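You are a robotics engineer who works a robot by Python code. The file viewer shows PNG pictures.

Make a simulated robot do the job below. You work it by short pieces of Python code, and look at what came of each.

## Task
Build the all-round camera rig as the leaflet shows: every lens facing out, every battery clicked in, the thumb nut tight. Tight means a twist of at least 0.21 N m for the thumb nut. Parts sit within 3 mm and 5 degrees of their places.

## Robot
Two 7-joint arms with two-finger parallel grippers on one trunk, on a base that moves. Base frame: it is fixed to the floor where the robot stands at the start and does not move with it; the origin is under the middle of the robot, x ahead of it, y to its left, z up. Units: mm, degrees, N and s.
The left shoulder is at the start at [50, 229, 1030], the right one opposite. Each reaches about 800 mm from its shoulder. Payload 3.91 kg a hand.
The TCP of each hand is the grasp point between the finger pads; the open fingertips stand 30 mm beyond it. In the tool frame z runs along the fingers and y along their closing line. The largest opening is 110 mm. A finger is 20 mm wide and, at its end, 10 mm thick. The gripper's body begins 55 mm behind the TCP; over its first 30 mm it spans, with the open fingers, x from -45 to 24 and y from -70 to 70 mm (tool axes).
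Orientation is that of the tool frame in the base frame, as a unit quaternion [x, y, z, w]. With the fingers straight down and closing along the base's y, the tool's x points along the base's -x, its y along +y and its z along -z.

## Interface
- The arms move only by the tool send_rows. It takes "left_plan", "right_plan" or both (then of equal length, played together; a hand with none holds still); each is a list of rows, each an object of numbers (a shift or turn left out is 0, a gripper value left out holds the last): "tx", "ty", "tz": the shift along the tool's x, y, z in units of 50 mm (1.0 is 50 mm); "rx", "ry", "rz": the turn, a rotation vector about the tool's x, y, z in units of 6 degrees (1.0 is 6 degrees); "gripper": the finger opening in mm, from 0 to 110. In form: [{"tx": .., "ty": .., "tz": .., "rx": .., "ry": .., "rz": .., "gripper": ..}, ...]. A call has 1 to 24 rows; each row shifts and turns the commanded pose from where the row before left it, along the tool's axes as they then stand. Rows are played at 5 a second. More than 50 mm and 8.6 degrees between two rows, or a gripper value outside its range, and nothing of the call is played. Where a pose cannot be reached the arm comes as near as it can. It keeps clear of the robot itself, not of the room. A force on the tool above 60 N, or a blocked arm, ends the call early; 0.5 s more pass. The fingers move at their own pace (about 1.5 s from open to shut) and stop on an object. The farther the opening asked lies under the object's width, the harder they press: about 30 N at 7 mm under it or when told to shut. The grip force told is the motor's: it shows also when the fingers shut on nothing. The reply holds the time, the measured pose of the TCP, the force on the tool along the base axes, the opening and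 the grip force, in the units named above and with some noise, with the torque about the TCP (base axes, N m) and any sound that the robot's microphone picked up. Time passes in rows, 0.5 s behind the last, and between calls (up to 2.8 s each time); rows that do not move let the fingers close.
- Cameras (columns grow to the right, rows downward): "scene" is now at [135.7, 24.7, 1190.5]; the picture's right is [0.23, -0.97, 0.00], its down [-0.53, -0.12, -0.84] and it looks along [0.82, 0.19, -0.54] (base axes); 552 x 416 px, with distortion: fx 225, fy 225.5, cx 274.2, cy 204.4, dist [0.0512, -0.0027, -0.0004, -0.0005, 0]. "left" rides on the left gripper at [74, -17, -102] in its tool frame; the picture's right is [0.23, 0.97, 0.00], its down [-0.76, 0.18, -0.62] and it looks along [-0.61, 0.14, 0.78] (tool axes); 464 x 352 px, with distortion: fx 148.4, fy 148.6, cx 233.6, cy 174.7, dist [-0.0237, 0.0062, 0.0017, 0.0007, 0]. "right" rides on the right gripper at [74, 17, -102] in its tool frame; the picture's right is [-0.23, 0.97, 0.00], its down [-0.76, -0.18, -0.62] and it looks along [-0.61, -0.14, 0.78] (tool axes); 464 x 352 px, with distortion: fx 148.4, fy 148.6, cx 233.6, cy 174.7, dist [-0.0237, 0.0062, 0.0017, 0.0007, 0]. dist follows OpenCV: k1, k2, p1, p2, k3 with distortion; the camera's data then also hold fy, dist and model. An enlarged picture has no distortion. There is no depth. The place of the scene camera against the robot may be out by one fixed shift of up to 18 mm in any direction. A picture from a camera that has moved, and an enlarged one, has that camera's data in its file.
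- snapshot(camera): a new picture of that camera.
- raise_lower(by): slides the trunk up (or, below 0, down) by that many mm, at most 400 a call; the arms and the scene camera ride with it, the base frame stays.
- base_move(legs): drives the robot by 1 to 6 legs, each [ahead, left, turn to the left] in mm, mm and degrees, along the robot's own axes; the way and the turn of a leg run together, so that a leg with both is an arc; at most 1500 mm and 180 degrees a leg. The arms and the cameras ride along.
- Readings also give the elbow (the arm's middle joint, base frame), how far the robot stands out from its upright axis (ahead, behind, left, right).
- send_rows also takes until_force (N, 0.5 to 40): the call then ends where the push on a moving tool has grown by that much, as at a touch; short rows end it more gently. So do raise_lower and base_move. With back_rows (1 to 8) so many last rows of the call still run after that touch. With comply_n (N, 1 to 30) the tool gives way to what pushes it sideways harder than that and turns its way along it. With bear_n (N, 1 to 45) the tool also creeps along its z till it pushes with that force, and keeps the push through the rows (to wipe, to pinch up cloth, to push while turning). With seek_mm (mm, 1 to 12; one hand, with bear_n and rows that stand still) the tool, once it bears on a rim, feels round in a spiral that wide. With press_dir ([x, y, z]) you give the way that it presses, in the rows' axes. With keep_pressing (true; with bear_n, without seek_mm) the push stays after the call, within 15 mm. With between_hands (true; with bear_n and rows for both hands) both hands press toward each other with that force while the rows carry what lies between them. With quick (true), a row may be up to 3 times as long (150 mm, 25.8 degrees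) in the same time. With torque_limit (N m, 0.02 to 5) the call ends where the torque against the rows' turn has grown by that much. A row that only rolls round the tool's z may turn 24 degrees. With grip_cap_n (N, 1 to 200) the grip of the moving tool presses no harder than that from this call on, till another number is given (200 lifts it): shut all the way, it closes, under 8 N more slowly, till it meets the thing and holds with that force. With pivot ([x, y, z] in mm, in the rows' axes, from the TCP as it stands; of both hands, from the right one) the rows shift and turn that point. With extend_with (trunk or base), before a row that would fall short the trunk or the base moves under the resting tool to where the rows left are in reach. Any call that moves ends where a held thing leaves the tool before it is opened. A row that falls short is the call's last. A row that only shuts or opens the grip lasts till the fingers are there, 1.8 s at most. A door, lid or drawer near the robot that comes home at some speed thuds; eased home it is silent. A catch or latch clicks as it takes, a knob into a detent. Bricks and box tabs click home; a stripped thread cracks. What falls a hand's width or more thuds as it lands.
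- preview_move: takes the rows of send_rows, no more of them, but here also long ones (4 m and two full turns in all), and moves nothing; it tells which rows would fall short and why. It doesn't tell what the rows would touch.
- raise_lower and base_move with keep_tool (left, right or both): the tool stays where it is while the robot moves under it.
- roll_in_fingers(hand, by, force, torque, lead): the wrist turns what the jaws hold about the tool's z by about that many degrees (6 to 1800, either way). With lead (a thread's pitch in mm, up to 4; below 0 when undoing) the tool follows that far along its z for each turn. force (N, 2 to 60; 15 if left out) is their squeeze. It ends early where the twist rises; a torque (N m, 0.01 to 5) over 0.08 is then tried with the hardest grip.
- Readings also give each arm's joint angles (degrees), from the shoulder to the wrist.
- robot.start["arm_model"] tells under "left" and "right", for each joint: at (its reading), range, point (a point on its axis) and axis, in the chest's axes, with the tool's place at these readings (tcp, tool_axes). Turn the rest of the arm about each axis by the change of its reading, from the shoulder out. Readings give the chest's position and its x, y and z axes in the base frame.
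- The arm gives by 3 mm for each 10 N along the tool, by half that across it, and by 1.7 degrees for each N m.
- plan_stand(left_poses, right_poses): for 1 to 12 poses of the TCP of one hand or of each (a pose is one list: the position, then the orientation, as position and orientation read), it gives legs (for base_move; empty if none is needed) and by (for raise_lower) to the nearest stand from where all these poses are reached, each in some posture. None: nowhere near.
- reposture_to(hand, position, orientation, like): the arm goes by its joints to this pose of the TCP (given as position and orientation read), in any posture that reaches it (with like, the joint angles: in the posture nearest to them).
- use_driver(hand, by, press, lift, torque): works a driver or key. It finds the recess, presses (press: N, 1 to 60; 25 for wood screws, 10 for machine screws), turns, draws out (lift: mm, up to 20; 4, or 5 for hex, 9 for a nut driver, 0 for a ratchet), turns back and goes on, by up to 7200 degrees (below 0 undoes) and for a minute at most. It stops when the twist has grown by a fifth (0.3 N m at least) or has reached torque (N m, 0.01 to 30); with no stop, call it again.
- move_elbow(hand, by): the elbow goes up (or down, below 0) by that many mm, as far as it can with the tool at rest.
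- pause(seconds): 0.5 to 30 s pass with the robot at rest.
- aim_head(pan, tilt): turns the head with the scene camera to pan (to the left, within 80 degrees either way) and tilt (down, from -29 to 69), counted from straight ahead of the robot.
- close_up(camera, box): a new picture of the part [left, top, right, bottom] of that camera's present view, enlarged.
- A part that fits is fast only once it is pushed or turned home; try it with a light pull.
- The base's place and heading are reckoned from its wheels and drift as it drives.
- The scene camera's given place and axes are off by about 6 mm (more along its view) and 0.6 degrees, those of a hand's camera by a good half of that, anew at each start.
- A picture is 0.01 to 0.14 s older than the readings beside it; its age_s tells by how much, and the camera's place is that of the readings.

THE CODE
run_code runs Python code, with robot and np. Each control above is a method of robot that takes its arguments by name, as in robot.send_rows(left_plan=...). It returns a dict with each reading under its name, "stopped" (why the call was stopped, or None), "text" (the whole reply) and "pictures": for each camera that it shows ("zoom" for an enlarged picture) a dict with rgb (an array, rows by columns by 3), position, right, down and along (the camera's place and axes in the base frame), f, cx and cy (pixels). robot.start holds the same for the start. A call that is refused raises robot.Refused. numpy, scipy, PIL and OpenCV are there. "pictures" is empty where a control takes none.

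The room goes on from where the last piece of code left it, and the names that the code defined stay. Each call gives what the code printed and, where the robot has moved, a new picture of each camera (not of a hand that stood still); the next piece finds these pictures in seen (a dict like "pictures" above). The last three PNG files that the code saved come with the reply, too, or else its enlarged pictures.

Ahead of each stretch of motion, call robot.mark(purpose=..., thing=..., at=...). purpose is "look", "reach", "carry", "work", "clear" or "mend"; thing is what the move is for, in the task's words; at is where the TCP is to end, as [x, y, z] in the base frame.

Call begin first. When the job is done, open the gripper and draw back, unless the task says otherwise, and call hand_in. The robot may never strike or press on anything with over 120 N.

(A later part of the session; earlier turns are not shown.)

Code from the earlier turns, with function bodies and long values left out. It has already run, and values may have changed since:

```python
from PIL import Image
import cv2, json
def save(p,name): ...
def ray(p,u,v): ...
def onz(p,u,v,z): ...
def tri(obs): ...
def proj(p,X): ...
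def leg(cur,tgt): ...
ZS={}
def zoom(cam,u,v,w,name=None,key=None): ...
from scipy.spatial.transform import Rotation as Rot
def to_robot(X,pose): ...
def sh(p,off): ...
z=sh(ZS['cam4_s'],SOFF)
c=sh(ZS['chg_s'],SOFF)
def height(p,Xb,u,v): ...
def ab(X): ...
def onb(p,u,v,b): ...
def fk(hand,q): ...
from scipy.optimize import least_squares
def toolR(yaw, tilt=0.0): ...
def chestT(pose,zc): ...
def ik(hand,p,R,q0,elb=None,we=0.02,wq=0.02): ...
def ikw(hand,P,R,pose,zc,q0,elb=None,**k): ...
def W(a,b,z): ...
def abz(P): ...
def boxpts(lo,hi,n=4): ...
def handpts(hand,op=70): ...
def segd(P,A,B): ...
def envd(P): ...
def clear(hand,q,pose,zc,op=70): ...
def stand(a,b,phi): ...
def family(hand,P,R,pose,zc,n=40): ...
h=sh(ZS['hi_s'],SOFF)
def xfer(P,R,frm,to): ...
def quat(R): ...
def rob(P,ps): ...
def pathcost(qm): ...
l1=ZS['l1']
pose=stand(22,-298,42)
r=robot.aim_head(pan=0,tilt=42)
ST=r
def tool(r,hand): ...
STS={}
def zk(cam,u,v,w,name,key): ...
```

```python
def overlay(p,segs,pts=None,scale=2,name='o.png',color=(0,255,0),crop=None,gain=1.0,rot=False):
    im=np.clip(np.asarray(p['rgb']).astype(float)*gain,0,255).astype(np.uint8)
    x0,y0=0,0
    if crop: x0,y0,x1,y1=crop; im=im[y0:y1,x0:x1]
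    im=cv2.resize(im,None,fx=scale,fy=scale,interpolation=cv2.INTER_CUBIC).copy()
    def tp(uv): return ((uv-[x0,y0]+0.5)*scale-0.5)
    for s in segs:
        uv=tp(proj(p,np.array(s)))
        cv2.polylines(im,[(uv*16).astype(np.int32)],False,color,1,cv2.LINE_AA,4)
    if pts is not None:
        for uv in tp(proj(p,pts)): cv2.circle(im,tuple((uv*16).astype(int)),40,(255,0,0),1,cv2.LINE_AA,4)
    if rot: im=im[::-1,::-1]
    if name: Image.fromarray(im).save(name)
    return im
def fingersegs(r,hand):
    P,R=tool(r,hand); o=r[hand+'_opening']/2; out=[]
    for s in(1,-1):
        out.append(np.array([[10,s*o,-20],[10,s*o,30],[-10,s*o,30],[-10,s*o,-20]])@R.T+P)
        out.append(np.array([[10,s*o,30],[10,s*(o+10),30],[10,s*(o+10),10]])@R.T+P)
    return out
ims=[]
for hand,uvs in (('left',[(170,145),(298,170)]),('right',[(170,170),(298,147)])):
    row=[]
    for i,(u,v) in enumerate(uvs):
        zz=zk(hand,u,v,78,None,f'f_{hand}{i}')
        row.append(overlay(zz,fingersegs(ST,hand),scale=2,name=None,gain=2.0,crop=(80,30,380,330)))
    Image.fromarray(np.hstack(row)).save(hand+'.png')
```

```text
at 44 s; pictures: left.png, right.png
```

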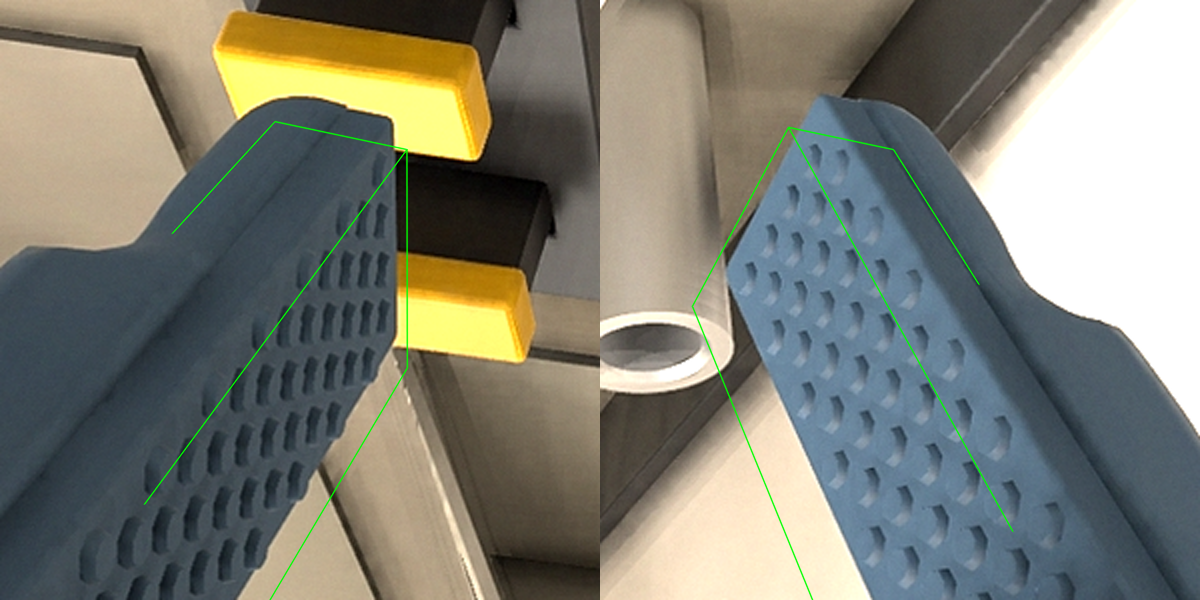

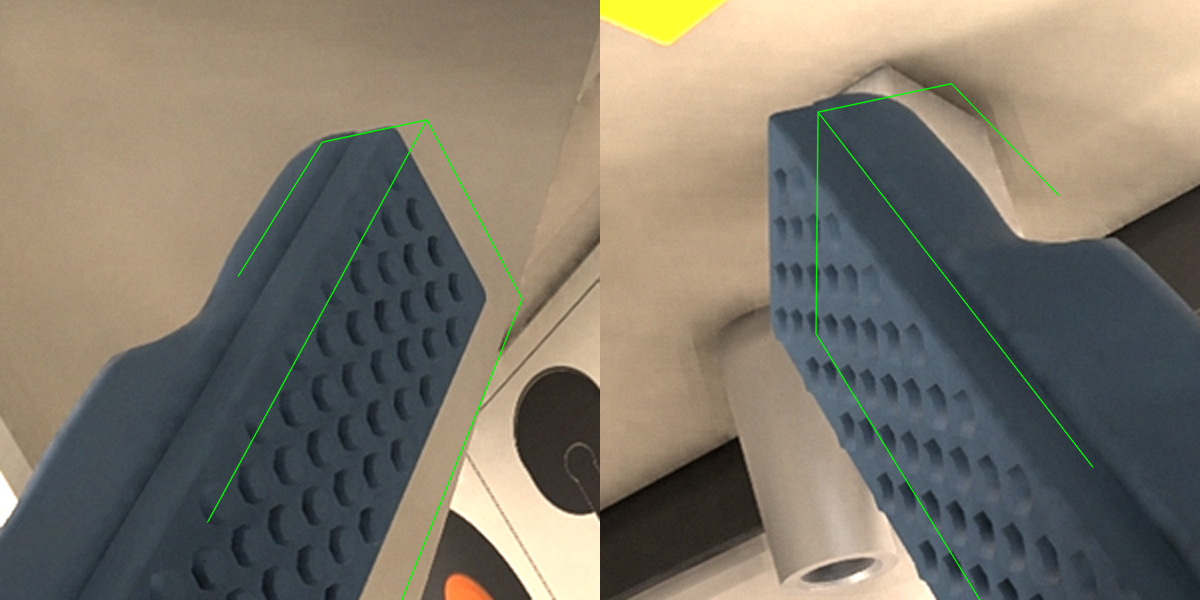

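```python
def camR(p): 
    M=np.c_[p['right'],p['down'],p['along']]; U,_,Vt=np.linalg.svd(M); return U@Vt
CAL={'left':np.zeros(6),'right':np.zeros(6),'scene':np.zeros(6)}
def corr(p,cam,cal=None):
    d=(cal or CAL)[cam]; R=camR(p); q=dict(p)
    q['position']=np.array(p['position'])+R@d[:3]; R2=R@Rot.from_rotvec(np.radians(d[3:])).as_matrix()
    q['right'],q['down'],q['along']=R2.T; return q
def un(X,Y,crop=(80,30),s=2): return ((X+.5)/s-.5+crop[0],(Y+.5)/s-.5+crop[1])
FOBS=[('left','f_left0',-1,1,un(392,118)),('left','f_left0',-1,-1,un(396,338)),('left','f_left1',1,1,un(221,95)),('left','f_left1',1,-1,un(127,272)),
      ('right','f_right0',-1,1,un(395,127)),('right','f_right0',-1,-1,un(487,297)),('right','f_right1',1,1,un(169,115)),('right','f_right1',1,-1,un(172,336))]
OBS=[]
def add(key,cam,fr,**pts):
    for n,uv in pts.items(): OBS.append((key,cam,fr,n,uv))
add('l2c','left',1,screw=(228,26),tna=(155,77),bna=(177,58),bnp=(308,83),s1na=(196,136),s1np=(277,151))
add('r2c','right',1,screw=(346,51),tna=(297,71),bna=(286,41),tnp=(361,127),s1na=(279,117),s1fa=(257,140),tfa=(76,307),bfa=(75,284))
add('l1c','left',0,screw=(277,50),tna=(206,97),tnp=(331,110),bna=(199,66),bnp=(317,76),s1na=(211,132),s1np=(286,138),tfa=(88,325),bfa=(85,298))
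add('r1c','right',0,screw=(325,63),tna=(289,89),bna=(282,61),tnp=(334,101))
add('chg_s','scene',0,screw=(117,310),tna=(181,292),bna=(181,333),tnp=(101,243),bnp=(101,279),tfa=(445,157),bfa=(441,194),s1na=(194,268),s1np=(144,240),s1fa=(215,258))
add('cam4_s','scene',0,crp=(204,188),cra=(265,220),cla=(318,204),clp=(256,173),cb=(264,346),slv=(295,97))
add('hi_s','scene',0,crp=(160,104),cra=(206,134),cla=(235,111),clp=(188,85),cb=(222,225),screw=(251,405),tnp=(231,348),tfa=(483,221))
add('l1','left',0,crp=(351,184),cra=(243,170),cla=(178,206),clp=(284,219),cb=(189,42),slv=(268,309))
add('l2','left',1,crp=(263,151),cra=(160,131),cla=(139,177),clp=(235,196),cb=(162,32),slv=(267,294))
add('c_l','left',0,tc=(198,171)); add('c_r','right',0,tc=(219,180)); add('c_s','scene',0,tc=(282,211))
def BA(verbose=True,ref=1):
    global CAL,PTS,FG
    names=sorted({o[3] for o in OBS}); keys=sorted({o[0] for o in OBS}); frs=sorted({o[2] for o in OBS})
    X0=[]
    for n in names:
        ob=[(corr(ZS[k],cm),*uv) for k,cm,fr,nn,uv in OBS if nn==n]
        X0.append(tri(ob)[0])
    x0=np.r_[CAL['left'],CAL['right'],CAL['scene'],np.zeros(3),np.zeros(3*len(frs)),np.zeros(6*len(keys)),np.ravel(X0)]
    nf=21; nk=nf+3*len(frs); npt=nk+6*len(keys)
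    def res(x):
        cal={'left':x[:6],'right':x[6:12],'scene':x[12:18]}; fg=x[18:21]; r=[]
        pics={}
        for k,cm,fr,n,uv in OBS:
            if k not in pics:
                i=keys.index(k); c2={cm:cal[cm]+x[nk+6*i:nk+6*i+6]}; pics[k]=corr(ZS[k],cm,c2)
            j=names.index(n); X=x[npt+3*j:npt+3*j+3].copy()
            f=x[nf+3*frs.index(fr):][:3]; t=np.radians(f[2]); c0=np.array([500,800.]) if fr<2 else np.array([650,0.])
            X[:2]=np.array([[np.cos(t),-np.sin(t)],[np.sin(t),np.cos(t)]])@(X[:2]-c0)+c0+f[:2]
            r.append((proj(pics[k],X)[0]-uv)/1.5)
        for hand,k,sy,sx,uv in FOBS:
            st=STS[k][1]; P,R=tool(st,hand)
            X=P+R@np.array([sx*(10+fg[0]),sy*(st[hand+'_opening']/2+fg[1]),30+fg[2]])
            r.append((proj(corr(ZS[k],hand,cal),X)[0]-uv)/1.5)
        r+= [x[:3]/3,x[3:6]/.35,x[6:9]/3,x[9:12]/.35,x[12:15]/10,x[15:18]/.6,fg/np.array([.7,.7,.7])]
        for i,fr in enumerate(frs): r.append(x[nf+3*i:nf+3*i+3]/(np.array([6,6,.5]) if fr==0 else 0.01))
        for i in range(len(keys)): r.append(x[nk+6*i:nk+6*i+6]/np.array([.3,.3,.3,.07,.07,.07]))
        return np.concatenate(r)
    s=least_squares(res,x0,loss='soft_l1',max_nfev=25); x=s.x
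    CAL={'left':x[:6],'right':x[6:12],'scene':x[12:18]}; FG=x[18:21]; PTS={n:x[npt+3*j:npt+3*j+3] for j,n in enumerate(names)}
    cov=np.sqrt(np.diag(np.linalg.inv(s.jac.T@s.jac)))
    if verbose:
        for i,k in enumerate(CAL): print(k,CAL[k].round(2),'+-',cov[6*i:6*i+6].round(2))
        print('finger',FG.round(2),'frames',x[nf:nk].round(1))
        e=s.fun[:2*(len(OBS)+len(FOBS))].reshape(-1,2)*1.5; print('rms',np.sqrt((e**2).mean()).round(2))
        for o,ee in zip(OBS+FOBS,e):
            if np.linalg.norm(ee)>4: print('  out',o[:4],ee.round(1))
BA()
for n,X in PTS.items(): print(n,X.round(1),ab(X))
```

```text
left [-1.76  1.13  5.39  0.37  0.16  0.63] +- [0.77 1.69 1.76 0.31 0.25 0.12]
right [ 4.2  -1.17 -1.34  0.26 -0.25 -0.31] +- [0.75 1.7  1.83 0.27 0.24 0.17]
scene [-0.43 -1.89 -1.07  0.25 -0.12  0.05] +- [3.07 3.35 2.84 0.3  0.3  0.2 ]
finger [-0.29  1.01  3.22] frames [ 0.4 -0.  -0.1  0.   0.  -0. ]
rms 1.37
  out ('r2c', 'right', 1, 's1fa') [-3.7  3.7]
  out ('l1c', 'left', 0, 'bfa') [3.8 1.5]
  out ('chg_s', 'scene', 0, 'bfa') [-0.4  4. ]
  out ('chg_s', 'scene', 0, 's1fa') [-5.2  2.2]
  out ('right', 'f_right1', 1, 1) [0.4 6.1]
bfa [503.2 684.  838.9] [273.9 251.9 838.9]
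bna [459.5 884.1 854.2] [265.6  47.3 854.2]
bnp [510.4 892.6 854.3] [317.2  47.7 854.3]
cb [628.  809.8 850.9] [418.7 149.7 850.9]
cla [629.8 782.7 909.3] [415.7 176.7 909.3]
clp [672.5 786.4 908.7] [458.5 180.4 908.7]
cra [628.  810.1 909. ] [418.7 149.4 909. ]
crp [670.1 813.2 908.3] [460.7 153.6 908.3]
s1fa [482.9 851.9 867.1] [283.1  83.  867.1]
s1na [471.2 869.5 875.9] [274.6  63.7 875.9]
s1np [503.2 874.5 874.9] [307.   64.3 874.9]
screw [482.5 901.  858.3] [291.3  34.6 858.3]
slv [716.3 737.  920.3] [493.  236.8 920.3]
tc [189.  884.5 847.7] [-7.000e-01 -2.000e-01  8.477e+02]
tfa [500.1 688.5 864.1] [271.7 246.9 864.1]
tna [459.4 883.7 875. ] [265.5  47.6 875. ]
tnp [511.4 891.9 874.1] [318.1  48.6 874.1]
at 44 s; pictures: none, as the robot has not moved
```

```python
OBS[:]=[o for o in OBS if o[3] not in('bfa','s1fa','tfa')]
def BA(verbose=True,iters=2):
    global CAL,PTS,FG
    names=sorted({o[3] for o in OBS}); keys=sorted({o[0] for o in OBS}); frs=sorted({o[2] for o in OBS})
    X0=[tri([(corr(ZS[k],cm),*uv) for k,cm,fr,nn,uv in OBS if nn==n])[0] for n in names]
    x0=np.r_[CAL['left'],CAL['right'],CAL['scene'],np.zeros(3),np.zeros(3*len(frs)),np.zeros(6*len(keys)),np.ravel(X0)]
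    nf=21; nk=nf+3*len(frs); npt=nk+6*len(keys); N=len(OBS)+len(FOBS); w=np.ones(N)
    def res(x):
        cal={'left':x[:6],'right':x[6:12],'scene':x[12:18]}; fg=x[18:21]; r=[]
        pics={}
        for k,cm,fr,n,uv in OBS:
            if k not in pics:
                i=keys.index(k); c2={cm:cal[cm]+x[nk+6*i:nk+6*i+6]}; pics[k]=corr(ZS[k],cm,c2)
            j=names.index(n); X=x[npt+3*j:npt+3*j+3].copy()
            f=x[nf+3*frs.index(fr):][:3]; t=np.radians(f[2]); c0=np.array([500,800.]) if fr<2 else np.array([650,0.])
            X[:2]=np.array([[np.cos(t),-np.sin(t)],[np.sin(t),np.cos(t)]])@(X[:2]-c0)+c0+f[:2]
            r.append((proj(pics[k],X)[0]-uv)/1.5)
        for hand,k,sy,sx,uv in FOBS:
            st=STS[k][1]; P,R=tool(st,hand)
            X=P+R@np.array([sx*(10+fg[0]),sy*(st[hand+'_opening']/2+fg[1]),30+fg[2]])
            r.append((proj(corr(ZS[k],hand,cal),X)[0]-uv)/2)
        r=[(np.array(r)*w[:,None]).ravel()]
        r+= [x[:3]/[2.5,2.5,4],x[3:6]/.35,x[6:9]/[2.5,2.5,4],x[9:12]/.35,x[12:15]/10,x[15:18]/.6,fg/np.array([.7,.7,1.0])]
        for i,fr in enumerate(frs): r.append(x[nf+3*i:nf+3*i+3]/(np.array([6,6,.5]) if fr==0 else 0.01))
        for i in range(len(keys)): r.append(x[nk+6*i:nk+6*i+6]/np.array([.3,.3,.3,.07,.07,.07]))
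        return np.concatenate(r)
    for it in range(iters):
        s=least_squares(res,x0,max_nfev=8); x0=x=s.x
        e=s.fun[:2*N].reshape(-1,2)/w[:,None]; w=1/np.sqrt(np.maximum(1,np.linalg.norm(e,axis=1)/1.5))
    CAL={'left':x[:6],'right':x[6:12],'scene':x[12:18]}; FG=x[18:21]; PTS={n:x[npt+3*j:npt+3*j+3] for j,n in enumerate(names)}
    cov=np.sqrt(np.diag(np.linalg.inv(s.jac.T@s.jac)))
    if verbose:
        for i,k in enumerate(CAL): print(k,CAL[k].round(2),'+-',cov[6*i:6*i+6].round(2))
        print('finger',FG.round(2),'frames',x[nf:nk].round(1))
        e=e*1.5; print('rms',np.sqrt((e**2).mean()).round(2))
        for o,ee in zip(OBS+FOBS,e):
            if np.linalg.norm(ee)>4: print('  out',o[:4],ee.round(1))
BA()
for n,X in PTS.items(): print(n,X.round(1),ab(X))
def Rz(a): return Rot.from_euler('z',a,degrees=True).as_matrix()
def boxsegs(c,yaw,hx,hy,z0,z1):
    R=Rz(yaw); q=[np.array([c[0],c[1],0])+R@[sx*hx,sy*hy,0] for sx,sy in[(1,1),(-1,1),(-1,-1),(1,-1),(1,1)]]
    q=np.array(q); return [q+[0,0,z0],q+[0,0,z1]]+[np.array([p+[0,0,z0],p+[0,0,z1]]) for p in q[:4]]
def circ(c,r,z,n=40):
    t=np.linspace(0,2*np.pi,n); return np.c_[c[0]+r*np.cos(t),c[1]+r*np.sin(t),np.full(n,z)]
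T=np.array([PTS[k] for k in('cla','clp','cra','crp')]); cc=T.mean(0); d=(T[1]-T[0])+(T[3]-T[2]); yaw=np.degrees(np.arctan2(d[1],d[0])); print(cc,yaw,np.linalg.norm(d)/2,np.linalg.norm(T[2]-T[0]))
_=overlay(corr(ZS['l2'],'left'),boxsegs(cc,yaw,21,14,851.5,cc[2])+[circ(PTS['slv'],13,PTS['slv'][2]),circ(PTS['slv'],13,851.5)],scale=3,crop=(100,0,350,330),gain=1.5)
```

```text
left [-1.56  2.01  2.04 -0.18  0.07  0.63] +- [0.58 0.79 1.24 0.23 0.19 0.11]
right [ 3.16  0.43 -4.34 -0.06  0.07  0.07] +- [0.58 0.74 1.31 0.19 0.18 0.14]
scene [ 0.43 -1.04  0.47  0.74 -0.23 -0.29] +- [3.1  2.81 2.12 0.25 0.29 0.14]
finger [-0.15  1.08 -0.33] frames [-3.1  0.2 -0.1  0.  -0.   0. ]
rms 0.79
bna [461.  885.7 861.3] [267.4  45.9 861.3]
bnp [511.2 894.2 861.8] [318.2  46.3 861.8]
cb [625.1 815.6 862.5] [416.8 143.5 862.5]
cla [626.6 789.8 919.7] [413.8 169.1 919.7]
clp [667.2 794.3 920. ] [454.6 171.7 920. ]
cra [624.9 816.4 919.1] [416.7 142.7 919.1]
crp [664.9 820.3 919.2] [456.9 145.8 919.2]
s1na [472.5 871.4 882.8] [276.2  62.  882.8]
s1np [504.2 876.7 882.2] [308.3  62.3 882.2]
screw [483.9 902.6 865.5] [292.8  33.3 865.5]
slv [708.9 747.1 932.2] [487.5 225.5 932.2]
tc [194.6 885.  854. ] [4.90e+00 3.00e-01 8.54e+02]
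tna [460.9 885.6 881.6] [267.3  46.1 881.6]
tnp [511.1 894.2 882.2] [318.2  46.3 882.2]
[645.90585611 805.19754117 919.5130352 ] 5.925530773135157 40.57942375060941 26.605010817758224
at 44 s; pictures: o.png
```

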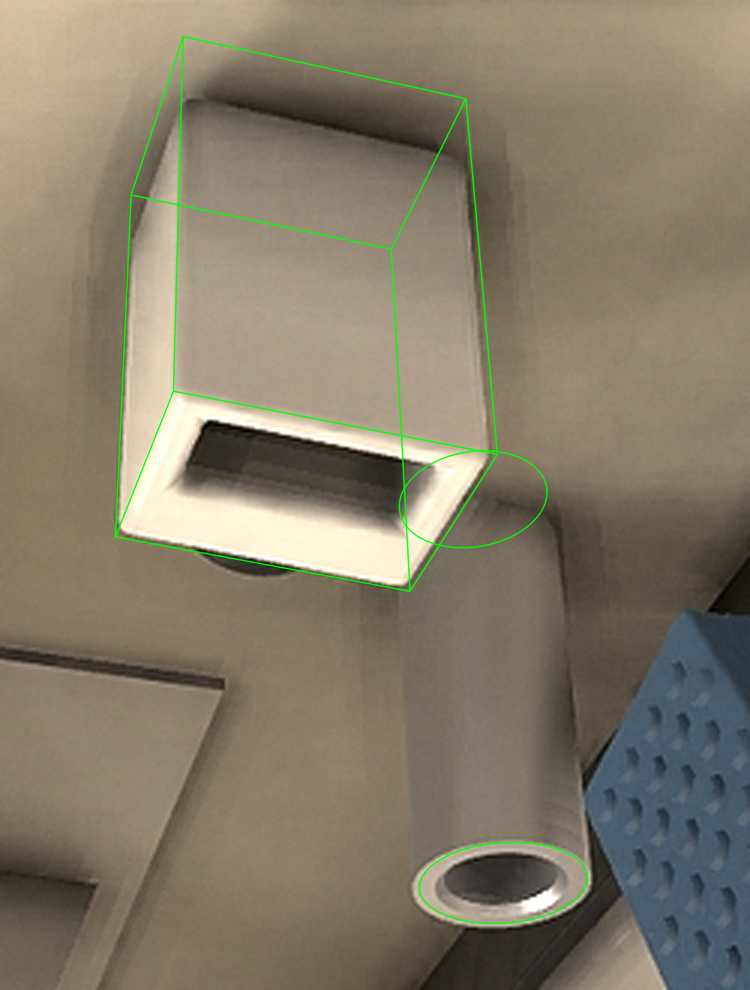

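```python
from scipy.spatial.transform import Slerp
def _dense(P0,R0,wps,rnd):
    Ps=[np.array(P0,float)]+[np.array(w[0],float) for w in wps]; Rs=[R0]+[w[1] for w in wps]
    pts=[Ps[0]]; ts=[0.]
    for i in range(1,len(Ps)-1):
        a,b,cc_=Ps[i-1],Ps[i],Ps[i+1]; la=np.linalg.norm(b-a)+1e-6; lb=np.linalg.norm(cc_-b)+1e-6
        fa=min(rnd/la,.5); fb=min(rnd/lb,.5); A=b+(a-b)*fa; B=b+(cc_-b)*fb
        for s in np.linspace(0,1,7):
            pts.append((1-s)**2*A+2*s*(1-s)*b+s*s*B); ts.append((1-s)**2*(i-fa)+2*s*(1-s)*i+s*s*(i+fb))
    pts.append(Ps[-1]); ts.append(len(Ps)-1.)
    pts=np.array(pts); ts=np.array(ts)+np.arange(len(ts))*1e-9
    tt=np.linspace(0,len(Ps)-1,200*(len(Ps)-1)+1)
    P=np.c_[[np.interp(tt,ts,pts[:,k]) for k in range(3)]].T
    RR_=Slerp(np.arange(len(Ps)),Rot.from_matrix(Rs))(tt)
    return P,RR_,tt
def mkrows(P0,R0,wps,v=38,w=7.0,n=None,rnd=30,grip=None,ease=0.6):
    P,RR_,tt=_dense(P0,R0,wps,rnd)
    ds=np.maximum(np.linalg.norm(np.diff(P,axis=0),axis=1)/v,np.degrees((RR_[:-1].inv()*RR_[1:]).magnitude())/w)+1e-9
    S=np.r_[0,np.cumsum(ds)]
    N=n or max(1,int(np.ceil(S[-1]+2*ease)))
    k=np.arange(N); sp=np.minimum(1,np.minimum(k+1,N-k)/(1+2*ease+1e-9)) if ease else np.ones(N)
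    if n is None:
        while S[-1]*sp.max()/sp.sum()>1.08:
            N+=1; k=np.arange(N); sp=np.minimum(1,np.minimum(k+1,N-k)/(1+2*ease+1e-9))
    s=np.cumsum(sp)/sp.sum()*S[-1]; t=np.interp(s,S,tt)
    Pn=np.c_[[np.interp(t,tt,P[:,j]) for j in range(3)]].T; Rn=Slerp(tt,RR_)(np.clip(t,0,tt[-1])).as_matrix()
    rows=[]; p=np.array(P0,float); R=R0
    for i in range(N):
        d=R.T@(Pn[i]-p)/50; rv=np.degrees(Rot.from_matrix(R.T@Rn[i]).as_rotvec())/6
        row=dict(tx=float(d[0]),ty=float(d[1]),tz=float(d[2]),rx=float(rv[0]),ry=float(rv[1]),rz=float(rv[2]))
        if grip is not None: row['gripper']=float(grip)
        rows.append(row); p=Pn[i]; R=Rn[i]
    return rows,list(zip(Pn,Rn))
def brief(r,hands=('left','right')):
    print('t',r['t'],'stopped:',r['stopped'])
    for h_ in hands:
        print(' ',h_,r[h_+'_position'],'F',r[h_+'_wrist_force'],'T',r[h_+'_ft_torque'],'open',r[h_+'_opening'],'grip',r[h_+'_finger_force'],'q',np.round(r[h_+'_joint angles']).astype(int).tolist(),'elb',np.round(r[h_+'_elbow']).astype(int).tolist())
    known=('t:','left_','right_','trunk travel','robot x','stands out','chest','head pan')
    for ln in r['text'].split('\n'):
        if not ln.startswith(known): print('  |',ln)
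def send(**k):
    global ST
    ST=robot.send_rows(**k); return ST
def go(hand,wps,grip=None,v=38,w=7.0,rnd=30,n=None,ease=0.6,quiet=False,preview=True,**k):
    P0_,R0_=tool(ST,hand); rows,_=mkrows(P0_,R0_,wps,v=v,w=w,rnd=rnd,grip=grip,n=n,ease=ease)
    for i in range(0,len(rows),24):
        ch=rows[i:i+24]
        if preview:
            pv=robot.preview_move(**{hand+'_plan':ch})
            if 'every row is in reach' not in pv['text']: print('PREVIEW:',pv['text']); raise RuntimeError('not in reach')
        r=send(**{hand+'_plan':ch},**k)
        if r['stopped']: break
    if not quiet:
        brief(r,(hand,)); P,R=tool(r,hand); print('  err',(P-wps[-1][0]).round(1),np.degrees(Rot.from_matrix(R@wps[-1][1].T).as_rotvec()).round(2))
    return r
def mark(p,thing,at): robot.mark(purpose=p,thing=thing,at=[round(float(x),1) for x in at])
Rl=toolR(yaw-90,22); tip=np.r_[cc[:2],cc[2]-14]+Rz(yaw-90)@[3,0,0]; Gl=tip-Rl[:,2]*30
mark('reach','fourth camera',Gl)
go('left',[(Gl-Rl[:,2]*45,Rl)],grip=62,v=25)
print(ab(ST['left_elbow']))
```

```text
t 45.9 stopped: None
  left [642.6, 829.8, 974.6] F [0.2, -0.1, -0.5] T [-0.01, -0.04, 0.01] open 62.6 grip 0.1 q [57, 7, -47, 70, 45, -86, -4] elb [570, 1182, 1071]
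  | left joints allow a turn about the tool's z of: [180.0, -200.0]
  err [-0.7 -0.4 -0.5] [ 0.13 -0.01 -0.06]
[ 426.5 -226.7 1071.2]
at 46 s; pictures: scene, left
```

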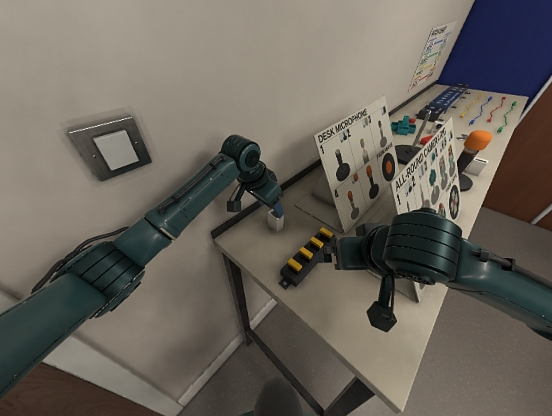

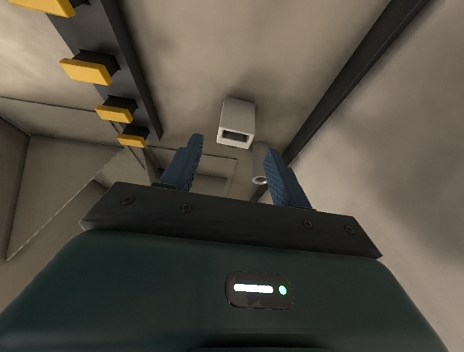

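```python
def big(p,name,scale=2,gain=1.5,crop=None): return overlay(p,[],scale=scale,name=name,gain=gain,crop=crop)
big(zk('left',235,140,120,None,'l3'),'a.png')
big(zk('left',120,85,170,None,'l3c'),'b.png')
big(zk('scene',290,240,130,None,'s3'),'c.png')
```

```text
at 46 s; pictures: a.png, b.png, c.png
```

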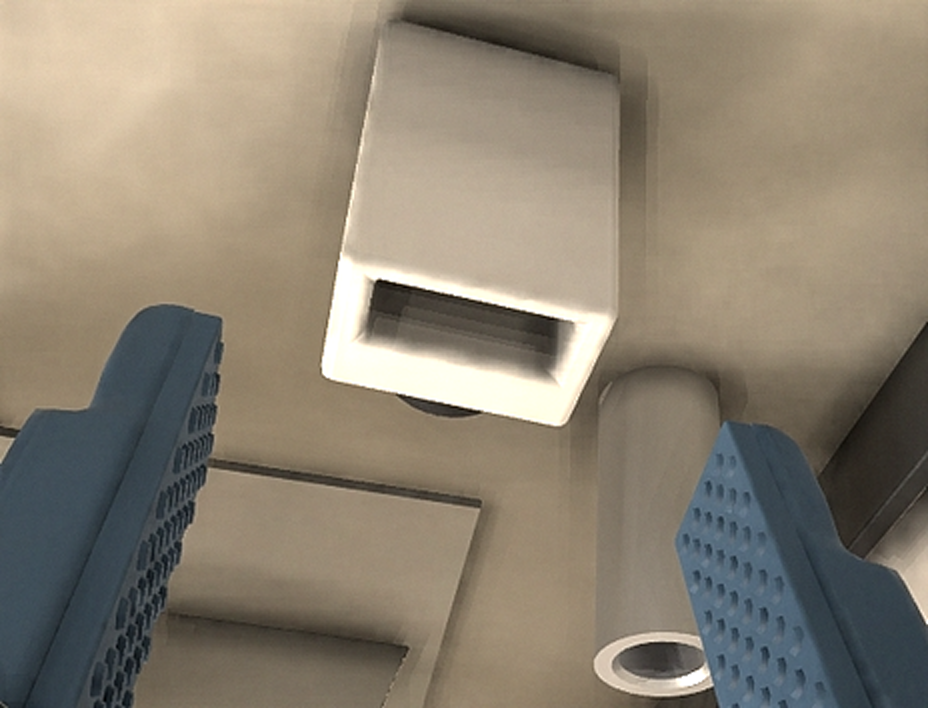

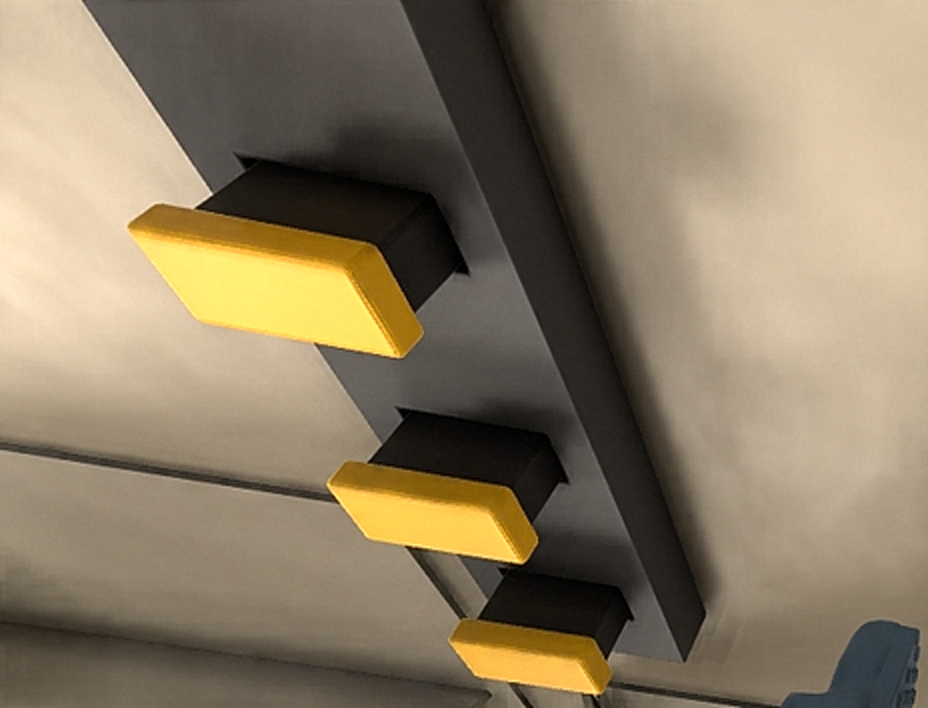

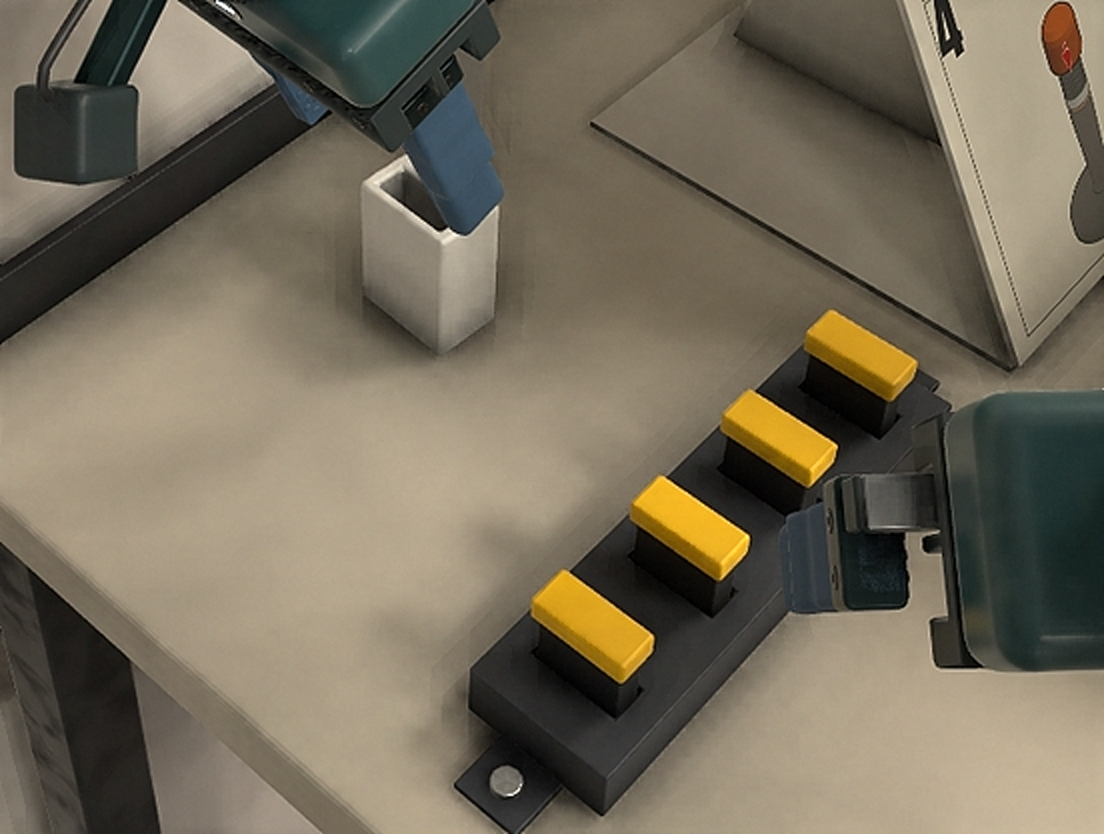

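```python
def add2(key,cam,fr,s=2,crop=(0,0),**pts):
    add(key,cam,fr,**{n:un(*uv,crop=crop,s=s) for n,uv in pts.items()})
add2('l3','left',1,cb=(389,17),cra=(341,256),crp=(617,316),cla=(321,377),clp=(566,427),slv=(659,663),foot=(483,506))
add('l2','left',1,foot=(175,230))
add2('l3c','left',1,s2na=(234,151),s2fp=(470,274),s3na=(396,406),s3fp=(570,484))
add('l2c','left',1,s2na=(233,252),s2fp=(302,286))
add('r2c','right',1,s2na=(207,191),s3na=(153,246))
add2('s3','scene',1,screw=(506,779),tna=(607,779),bna=(605,815),tnp=(470,668),bnp=(470,706),s1na=(617,717),s1np=(533,653),s2na=(712,617),cra=(441,241),crp=(361,183),cb=(440,354),foot=(590,122))
add('cam4_s','scene',0,foot=(415,230)); add('hi_s','scene',0,foot=(303,101))
FOBS+=[('left','l3',-1,1,un(222,317,(0,0))),('left','l3',1,1,un(725,421,(0,0))),('left','l3',1,-1,un(676,543,(0,0)))]
BA()
for n,X in PTS.items(): print(n,X.round(1),ab(X))
T=np.array([PTS[k] for k in('cla','clp','cra','crp')]); cc=T.mean(0); d=(T[1]-T[0])+(T[3]-T[2]); yaw=np.degrees(np.arctan2(d[1],d[0])); print(cc,yaw,np.linalg.norm(d)/2,np.linalg.norm(T[2]-T[0]))
```

```text
left [-2.07  1.62  1.51 -0.23  0.21  0.61] +- [0.48 0.69 0.98 0.18 0.15 0.1 ]
right [ 3.01  0.44 -4.96 -0.06  0.13  0.08] +- [0.54 0.7  1.07 0.18 0.16 0.14]
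scene [ 0.67 -0.42  0.37  0.78 -0.32 -0.28] +- [2.6  2.32 1.8  0.2  0.24 0.12]
finger [-0.14  1.38 -0.17] frames [-2.6  0.6 -0.   0.  -0.   0. ]
rms 0.96
  out ('left', 'l3', -1, 1) [-1.2 -4.3]
  out ('left', 'l3', 1, 1) [-2.2 -4.5]
  out ('left', 'l3', 1, -1) [-2.8 -4.7]
bna [460.6 886.1 861.4] [267.1  45.5 861.4]
bnp [510.8 894.6 862. ] [318.   45.8 862. ]
cb [625.6 815.4 862.1] [417.3 143.7 862.1]
cla [627.3 789.4 919.3] [414.4 169.6 919.3]
clp [668.5 793.6 919.4] [455.7 172.6 919.4]
cra [624.8 816.4 919.4] [416.7 142.7 919.4]
crp [665.7 819.9 918.9] [457.6 146.3 918.9]
foot [685.3 692.9 864.3] [454.8 274.8 864.3]
s1na [472.2 871.8 882.9] [276.   61.5 882.9]
s1np [503.8 877.1 882.3] [308.   61.9 882.3]
s2fp [513.  817.6 881.1] [306.8 122.  881.1]
s2na [480.1 826.6 883. ] [275.9 107.4 883. ]
s3fp [-31048.4 -54130.3 -54619.4] [-40316.8  48754.5 -54619.4]
s3na [487.9 781.  882.9] [275.7 153.7 882.9]
screw [483.6 903.  865.7] [292.6  32.8 865.7]
slv [709.7 746.6 932.1] [488.1 226.1 932.1]
tc [194.6 885.2 853.5] [4.900e+00 1.000e-01 8.535e+02]
tna [460.6 886.  881.6] [267.   45.6 881.6]
tnp [510.7 894.7 882.5] [317.9  45.7 882.5]
[646.56333307 804.8094445  919.26265264] 5.348815010062066 41.23799677340875 27.060626392573308
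at 46 s; pictures: none, as the robot has not moved
```

```python
OBS[:]=[o for o in OBS if o[3] not in('s3fp',)]
r=robot.snapshot(camera='left'); print(r.keys())
for i in range(5):
    p=robot.snapshot(camera='left')['pictures']['left']; print(p['position'],p['along'],p['right'],p['age_s'])
print(ZS['l3']['position'],ZS['l3']['along'])
for k,(cam,st) in STS.items():
    if cam!='scene':
        P,R=tool(st,cam); print(k,(R.T@(ZS[k]['position']-P)).round(2),(R.T@ZS[k]['along']).round(4),(R.T@ZS[k]['right']).round(4))
```

```text
dict_keys(['stopped', 'text', 'taken', 'pictures'])
[ 614.6  935.1 1043. ] [ 0.2304 -0.8365 -0.4971] [ 0.9469  0.3105 -0.0836] 0.017
[ 614.6  935.1 1043. ] [ 0.2304 -0.8365 -0.4971] [ 0.9469  0.3105 -0.0836] 0.017
[ 614.6  935.1 1043. ] [ 0.2304 -0.8365 -0.4971] [ 0.9469  0.3105 -0.0836] 0.017
[ 614.6  935.1 1043. ] [ 0.2304 -0.8365 -0.4971] [ 0.9469  0.3105 -0.0836] 0.017
[ 614.6  935.1 1043. ] [ 0.2304 -0.8365 -0.4971] [ 0.9469  0.3105 -0.0836] 0.017
[ 614.6  935.1 1043. ] [ 0.2304 -0.8365 -0.4971]
l2 [  74.29  -17.47 -100.77] [-0.6069  0.1402  0.7823] [2.261e-01 9.742e-01 8.000e-04]
l2c [  74.29  -17.47 -100.77] [-0.6069  0.1402  0.7823] [2.261e-01 9.742e-01 8.000e-04]
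r2c [  73.81   15.9  -100.64] [-0.6074 -0.1412  0.7817] [-2.272e-01  9.739e-01 -8.000e-04]
f_left0 [  74.29  -17.47 -100.77] [-0.6069  0.1402  0.7823] [2.261e-01 9.742e-01 8.000e-04]
f_left1 [  74.29  -17.47 -100.77] [-0.6069  0.1402  0.7823] [2.261e-01 9.742e-01 8.000e-04]
f_right0 [  73.81   15.9  -100.64] [-0.6074 -0.1412  0.7817] [-2.272e-01  9.739e-01 -8.000e-04]
f_right1 [  73.81   15.9  -100.64] [-0.6074 -0.1412  0.7817] [-2.272e-01  9.739e-01 -8.000e-04]
l3 [  74.38  -17.07 -103.57] [-0.6088  0.1435  0.7801] [ 0.2281  0.9736 -0.0011]
l3c [  74.38  -17.07 -103.57] [-0.6088  0.1435  0.7801] [ 0.2281  0.9736 -0.0011]
at 46 s; pictures: none, as the robot has not moved
```

```python
NOM={}
for h_,s_ in(('left',1),('right',-1)):
    M=np.c_[[0.2268*s_,0.9739,0],[-0.7612,0.1773*s_,-0.6238],[-0.6075,0.1415*s_,0.7816]]; U,_,Vt=np.linalg.svd(M)
    NOM[h_]=(np.array([74.1,-16.9*s_,-101.8]),U@Vt)
def fused(p,hand,st):
    P,R=tool(st,hand); t,Rn=NOM[hand]; R2=camR(p)@Rn.T; P2=np.array(p['position'])-R2@t
    Rf=Rot.from_matrix([R,R2]).mean().as_matrix(); return (P+P2)/2,Rf
def at_tool(p,hand,P,R):
    t,Rn=NOM[hand]; q=dict(p); q['position']=P+R@t; q['right'],q['down'],q['along']=(R@Rn).T; return q
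def zk(cam,u,v,w,name,key):
    zz=zoom(cam,u,v,w,name,key); STS[key]=(cam,ST)
    if cam!='scene':
        P,R=fused(zz,cam,ST); zz=at_tool(zz,cam,P,R); zz['tool']=(P,R); ZS[key]=zz
    zz['cam']=cam
    return zz
for k,(cam,st) in STS.items():
    if cam!='scene':
        P,R=fused(ZS[k],cam,st); ZS[k]=at_tool(ZS[k],cam,P,R); ZS[k]['tool']=(P,R); ZS[k]['cam']=cam
        st2=dict(st); st2[cam+'_position']=P; st2[cam+'_orientation']=Rot.from_matrix(R).as_quat(); STS[k]=(cam,st2)
BA()
T=np.array([PTS[k] for k in('cla','clp','cra','crp')]); cc=T.mean(0); d=(T[1]-T[0])+(T[3]-T[2]); yaw=np.degrees(np.arctan2(d[1],d[0])); print(cc,yaw,PTS['slv'],PTS['cb'])
Rl=toolR(yaw-90,22); tip=np.r_[cc[:2],cc[2]-17]+Rz(yaw-90)@[4,0,0]; Gl=tip-Rl[:,2]*30
mark('reach','fourth camera',Gl)
go('left',[(Gl,Rl)],v=18,ease=1)
r=send(left_plan=[{'gripper':32}]); brief(r,('left',))
```

```text
left [-2.37  1.27  2.13 -0.15  0.12  0.61] +- [0.47 0.69 0.96 0.18 0.15 0.1 ]
right [ 1.82  0.75 -3.59  0.12  0.24  0.11] +- [0.54 0.7  1.03 0.18 0.16 0.14]
scene [ 1.14 -0.38  1.01  0.73 -0.3  -0.24] +- [2.59 2.32 1.79 0.2  0.24 0.12]
finger [-0.14  1.18 -0.56] frames [-3.4  0.6 -0.1  0.  -0.   0. ]
rms 0.73
[646.03612781 804.64134787 918.5786748 ] 5.410471539689194 [708.78182874 746.7106559  931.35917044] [625.14085917 815.2866128  861.47414144]
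t 47.2 stopped: None
  left [644.1, 808.9, 929.4] F [-0.4, 0.6, -0.2] T [-0.01, 0.0, 0.01] open 62.6 grip 0.1 q [56, 3, -48, 60, 43, -78, -8] elb [557, 1168, 1066]
  | left joints allow a turn about the tool's z of: [170.0, -200.0]
  err [-1.3 -2.9  0. ] [-0.05  0.06  0.03]
t 48.0 stopped: None
  left [645.9, 810.1, 930.3] F [0.1, 0.4, -0.3] T [0.0, 0.01, 0.01] open 41.1 grip 28.4 q [56, 3, -48, 60, 43, -78, -8] elb [556, 1170, 1067]
  | left joints allow a turn about the tool's z of: [170.0, -200.0]
at 48 s; pictures: scene, left
```

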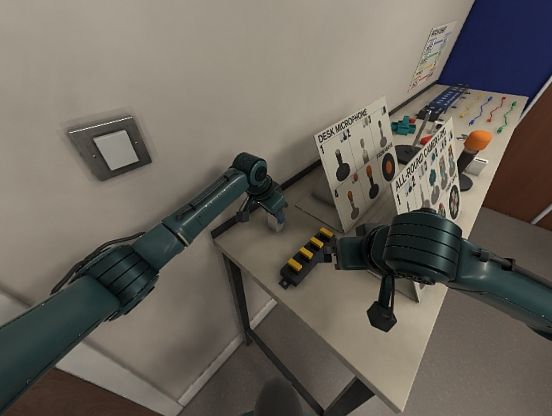

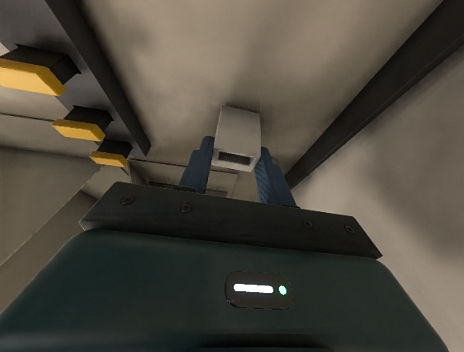

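```python
big(zk('left',237,142,110,None,'l4'),'a.png',gain=1.2)
print(ST['text'])
pose=ST['robot x, y, heading']; zc=ST['chest position'][2]
def simarm(hand,path,q0=None,op=60,step=1,show=True,pose_=None):
    q=np.array(ST[hand+'_joint angles'] if q0 is None else q0,float); ps=pose_ or ST['robot x, y, heading']; zc_=ST['chest position'][2]
    for i,(P,R) in enumerate(path):
        q,e=ikw(hand,P,R,ps,zc_,q)
        if show and (i%step==0 or i==len(path)-1): print(hand,ab(P),q.round().astype(int),round(e,1),*clear(hand,q,ps,zc_,op))
    return q
P,R=tool(ST,'left')
LB=W(335,-75,1030); RLB=toolR(-62,22)
rowsL,pathL=mkrows(P,R,[(P+[0,0,45],R),(LB,RLB)])
simarm('left',pathL,step=2)
slv=PTS['slv']; Rr=toolR(-35,48); tipr=np.r_[slv[:2],slv[2]-24]+Rz(-35)@[9,0,0]; Gr=tipr-Rr[:,2]*30
P,R=tool(ST,'right')
rowsR,pathR=mkrows(P,R,[(Gr-Rr[:,2]*70,Rr),(Gr,Rr)])
simarm('right',pathR,step=2,op=50)
```

```text
t: 48.0
left_position: [645.9, 810.1, 930.3]
left_orientation: [0.661, 0.726, -0.129, 0.141]
left_wrist_force: [0.1, 0.4, -0.3]
left_mean force: [0.07, 0.26, 0.21]
left_ft_torque: [0.0, 0.01, 0.01]
left_opening: 41.1
left_finger_force: 28.4
left_joint angles: [55.8, 3.3, -48.0, 60.2, 43.3, -78.5, -7.8]
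left_elbow: [555.8, 1170.0, 1066.8]
right_position: [382.4, 821.4, 1021.1]
right_orientation: [0.298, 0.914, -0.085, 0.261]
right_wrist_force: [-0.3, 1.2, 0.1]
right_mean force: [0.0, -0.11, 0.01]
right_ft_torque: [-0.05, -0.01, 0.02]
right_opening: 110.2
right_finger_force: 0.0
right_joint angles: [43.0, 41.4, -53.0, 138.3, 34.9, -105.3, 66.8]
right_elbow: [83.6, 711.6, 1059.5]
left joints allow a turn about the tool's z of: [170.0, -200.0]
trunk travel left (down, up): [-450.0, 53.0]
robot x, y, heading: [167.1, 1180.7, -37.8]
stands out: [645.0, 295.0, 305.0, 493.0]
chest position: [168.3, 1179.3, 1230.6]
chest axes: [[0.7872, -0.6167, 0.0], [0.6167, 0.7872, 0.0], [0.0, 0.0, 1.0]]
head pan, tilt: [0.0, 42.1]
left [436.3 152.5 947.5] [ 57   3 -48  60  44 -80  -8] 0.0 {'wall': (31, 45), 'leaf1': (168, 225), 'leaf2': (110, 146)} [ 413. -214. 1075.]
left [415.9 106.5 986.4] [ 53   9 -46  81  43 -91   5] 0.0 {'wall': (57, 47), 'leaf1': (170, 232), 'leaf2': (156, 193)} [ 430. -246. 1058.]
left [ 385.7   38.8 1002.6] [  46   15  -45  103   40 -101   20] 0.0 {'wall': (85, 41), 'leaf1': (189, 255), 'leaf2': (219, 263)} [ 436. -288. 1032.]
left [ 355.6  -28.9 1018.9] [  41   19  -43  121   39 -112   33] 0.0 {'wall': (114, 43), 'leaf1': (226, 294), 'leaf2': (283, 336)} [ 434. -318. 1014.]
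left [ 335.  -75. 1030.] [  45   26  -50  132   45 -113   49] 0.0 {'wall': (135, 13), 'leaf1': (258, 327), 'leaf2': (328, 386)} [ 464. -340. 1037.]
right [ 194.   100.5 1018.4] [  44   40  -54  135   33 -104   66] 0.0 {'wall': (294, 364), 'leaf1': (60, 147), 'leaf2': (197, 321)} [-122.  154. 1059.]
right [ 258.  121. 1007.] [ 47  32 -58 123  27 -98  63] 0.0 {'wall': (233, 308), 'leaf1': (42, 111), 'leaf2': (141, 271)} [ -81.  150. 1055.]
right [324.9 142.4 995. ] [ 51  25 -61 108  21 -89  61] 0.0 {'wall': (170, 249), 'leaf1': (68, 82), 'leaf2': (96, 221)} [ -37.  142. 1055.]
right [391.9 163.9 983.1] [ 54  16 -63  92  16 -80  59] 0.0 {'wall': (107, 190), 'leaf1': (101, 65), 'leaf2': (80, 177)} [   8.  128. 1060.]
right [451.9 191.  959.7] [ 57   8 -65  71  13 -67  58] 0.0 {'wall': (46, 135), 'leaf1': (131, 62), 'leaf2': (46, 137)} [  52.  107. 1069.]
right [477.9 216.4 927.4] [ 58   2 -65  54  14 -56  55] 0.0 {'wall': (20, 109), 'leaf1': (145, 63), 'leaf2': (25, 108)} [  79.   89. 1075.]
at 48 s; pictures: a.png
```

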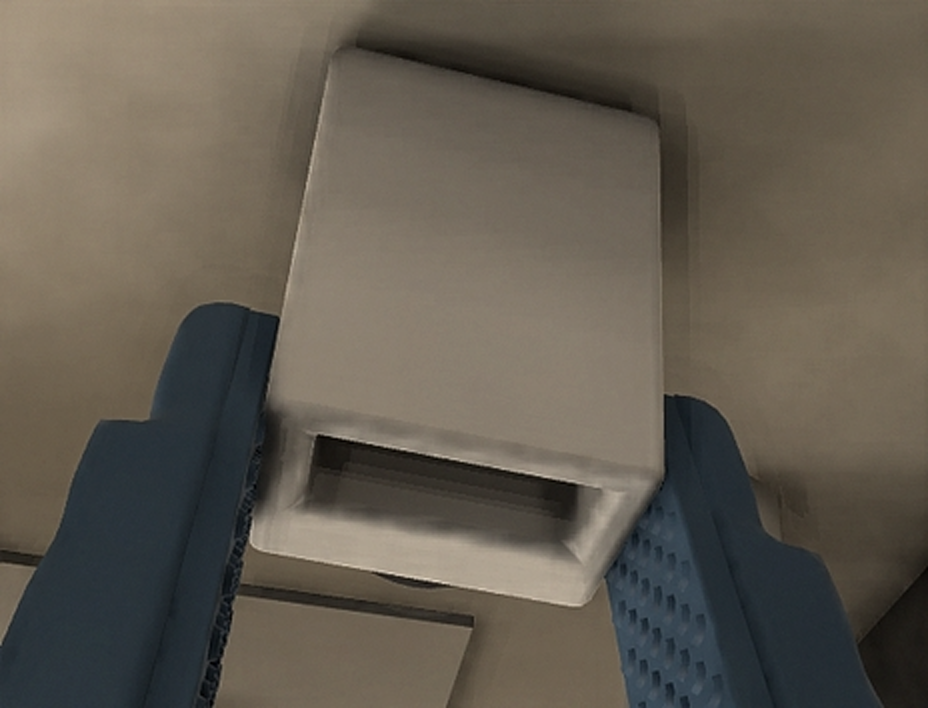

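```python
from scipy.spatial import cKDTree
def both(rowsL,pathL,rowsR,pathR,dL=0,dR=0):
    PL_,PR_=tool(ST,'left'),tool(ST,'right')
    a=[{'tx':0.}]*dL+rowsL; b=[{'tx':0.}]*dR+rowsR; pa=[PL_]*dL+pathL; pb=[PR_]*dR+pathR
    n=max(len(a),len(b)); a=a+[{'tx':0.}]*(n-len(a)); b=b+[{'tx':0.}]*(n-len(b)); pa=pa+[pa[-1]]*(n-len(pa)); pb=pb+[pb[-1]]*(n-len(pb))
    HLp=np.vstack([handpts('left',50),boxpts([-45,-45,-235],[45,45,-135],3),boxpts([-20,-20,0],[20,20,70],2)]); HRp=np.vstack([handpts('right',50),boxpts([-45,-45,-235],[45,45,-135],3)])
    d=[round(cKDTree(HLp@x[1].T+x[0]).query(HRp@y[1].T+y[0])[0].min()) for x,y in zip(pa,pb)]
    return a,b,d
P,R=tool(ST,'left'); LB=W(345,-70,1010); RLB=toolR(-75,24)
rowsL,pathL=mkrows(P,R,[(P+[0,0,45],R),(LB,RLB)]); simarm('left',pathL,step=3)
P,R=tool(ST,'right')
rowsR,pathR=mkrows(P,R,[(W(290,105,1010),toolR(-35,40)),(Gr-Rr[:,2]*65,Rr)],grip=52,rnd=60); simarm('right',pathR,step=2,op=50)
a,b,d=both(rowsL,pathL,rowsR,pathR,0,5); print(len(a),d)
print(robot.preview_move(left_plan=a,right_plan=b)['text'])
```

```text
left [436.3 152.5 946.8] [ 57   3 -48  60  44 -80  -8] 0.0 {'wall': (31, 45), 'leaf1': (168, 225), 'leaf2': (110, 146)} [ 413. -214. 1075.]
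left [404.4  74.6 987.4] [ 49  13 -46  92  43 -94   7] 0.0 {'wall': (67, 40), 'leaf1': (180, 247), 'leaf2': (187, 226)} [ 437. -273. 1043.]
left [ 363.6  -24.8 1003. ] [  39   23  -43  120   42 -104   22] 0.0 {'wall': (109, 34), 'leaf1': (236, 302), 'leaf2': (285, 333)} [ 443. -339. 1014.]
left [ 345.  -70. 1010.] [  35   26  -42  131   42 -108   28] 0.0 {'wall': (127, 35), 'leaf1': (270, 336), 'leaf2': (329, 382)} [ 442. -366. 1006.]
right [ 195.6   97.  1019.4] [  44   39  -54  136   33 -105   66] 0.0 {'wall': (292, 364), 'leaf1': (63, 150), 'leaf2': (198, 323)} [-119.  154. 1058.]
right [ 265.6  104.8 1011.7] [ 48  30 -60 124  24 -99  65] 0.0 {'wall': (227, 304), 'leaf1': (60, 118), 'leaf2': (152, 282)} [ -68.  147. 1052.]
right [334.7 127.8 998.5] [ 51  23 -63 108  19 -90  62] 0.0 {'wall': (162, 243), 'leaf1': (85, 88), 'leaf2': (110, 232)} [ -26.  138. 1054.]
right [399.6 160.1 982.1] [ 54  15 -64  90  16 -79  60] 0.0 {'wall': (99, 184), 'leaf1': (108, 67), 'leaf2': (82, 179)} [  14.  125. 1061.]
right [443.7 182.3 970.9] [ 57   9 -65  76  14 -70  58] 0.0 {'wall': (55, 143), 'leaf1': (128, 63), 'leaf2': (54, 148)} [  46.  112. 1069.]
14 [138, 129, 112, 96, 82, 62, 46, 35, 37, 44, 41, 47, 54, 58]
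every row is in reach
at 48 s; pictures: scene
```

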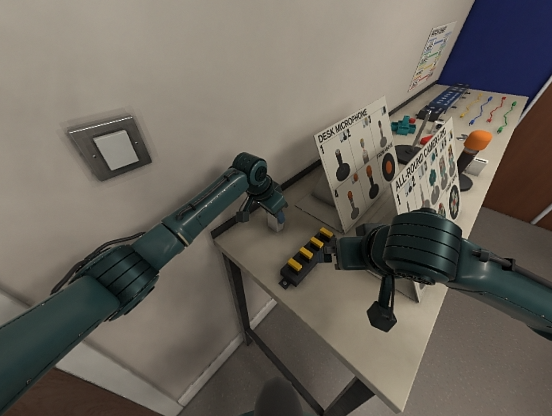

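```python
P,R=tool(ST,'left'); LB=W(360,-85,1005); RLB=toolR(-75,24)
mark('carry','fourth camera',LB)
r=go('left',[(P+[0,0,45],R),(LB,RLB)]); print(ab(r['left_elbow']))
P,R=tool(ST,'right')
rowsR,pathR=mkrows(P,R,[(W(290,110,1010),toolR(-35,40)),(Gr-Rr[:,2]*65,Rr)],grip=52,rnd=60)
a,b,d=both([],[],rowsR,pathR); print(d)
if min(d)>40 and ab(r['left_elbow'])[0]<475:
    mark('reach','sleeve',Gr)
    r=send(right_plan=rowsR); brief(r); print(ab(r['right_elbow']),ab(r['left_elbow']))
```

```text
t 50.2 stopped: None
  left [527.9, 1032.6, 1005.6] F [-0.4, 0.1, -1.1] T [0.02, 0.0, 0.01] open 41.1 grip 28.5 q [37, 34, -44, 133, 47, -102, 30] elb [582, 1354, 1027]
  | left joints allow a turn about the tool's z of: [220.0, -150.0]
  err [-1.6  1.9  0.6] [-0.16 -0.34 -0.06]
[ 468.2 -393.9 1027.4]
Traceback (most recent call last):
  File "code49", line 7, in <module>
    a,b,d=both([],[],rowsR,pathR); print(d)
          ~~~~^^^^^^^^^^^^^^^^^^^
  File "code48", line 6, in both
    n=max(len(a),len(b)); a=a+[{'tx':0.}]*(n-len(a)); b=b+[{'tx':0.}]*(n-len(b)); pa=pa+[pa[-1]]*(n-len(pa)); pb=pb+[pb[-1]]*(n-len(pb))
                                                                                         ~~^^^^
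IndexError: list index out of range
at 50 s; pictures: scene, left
```

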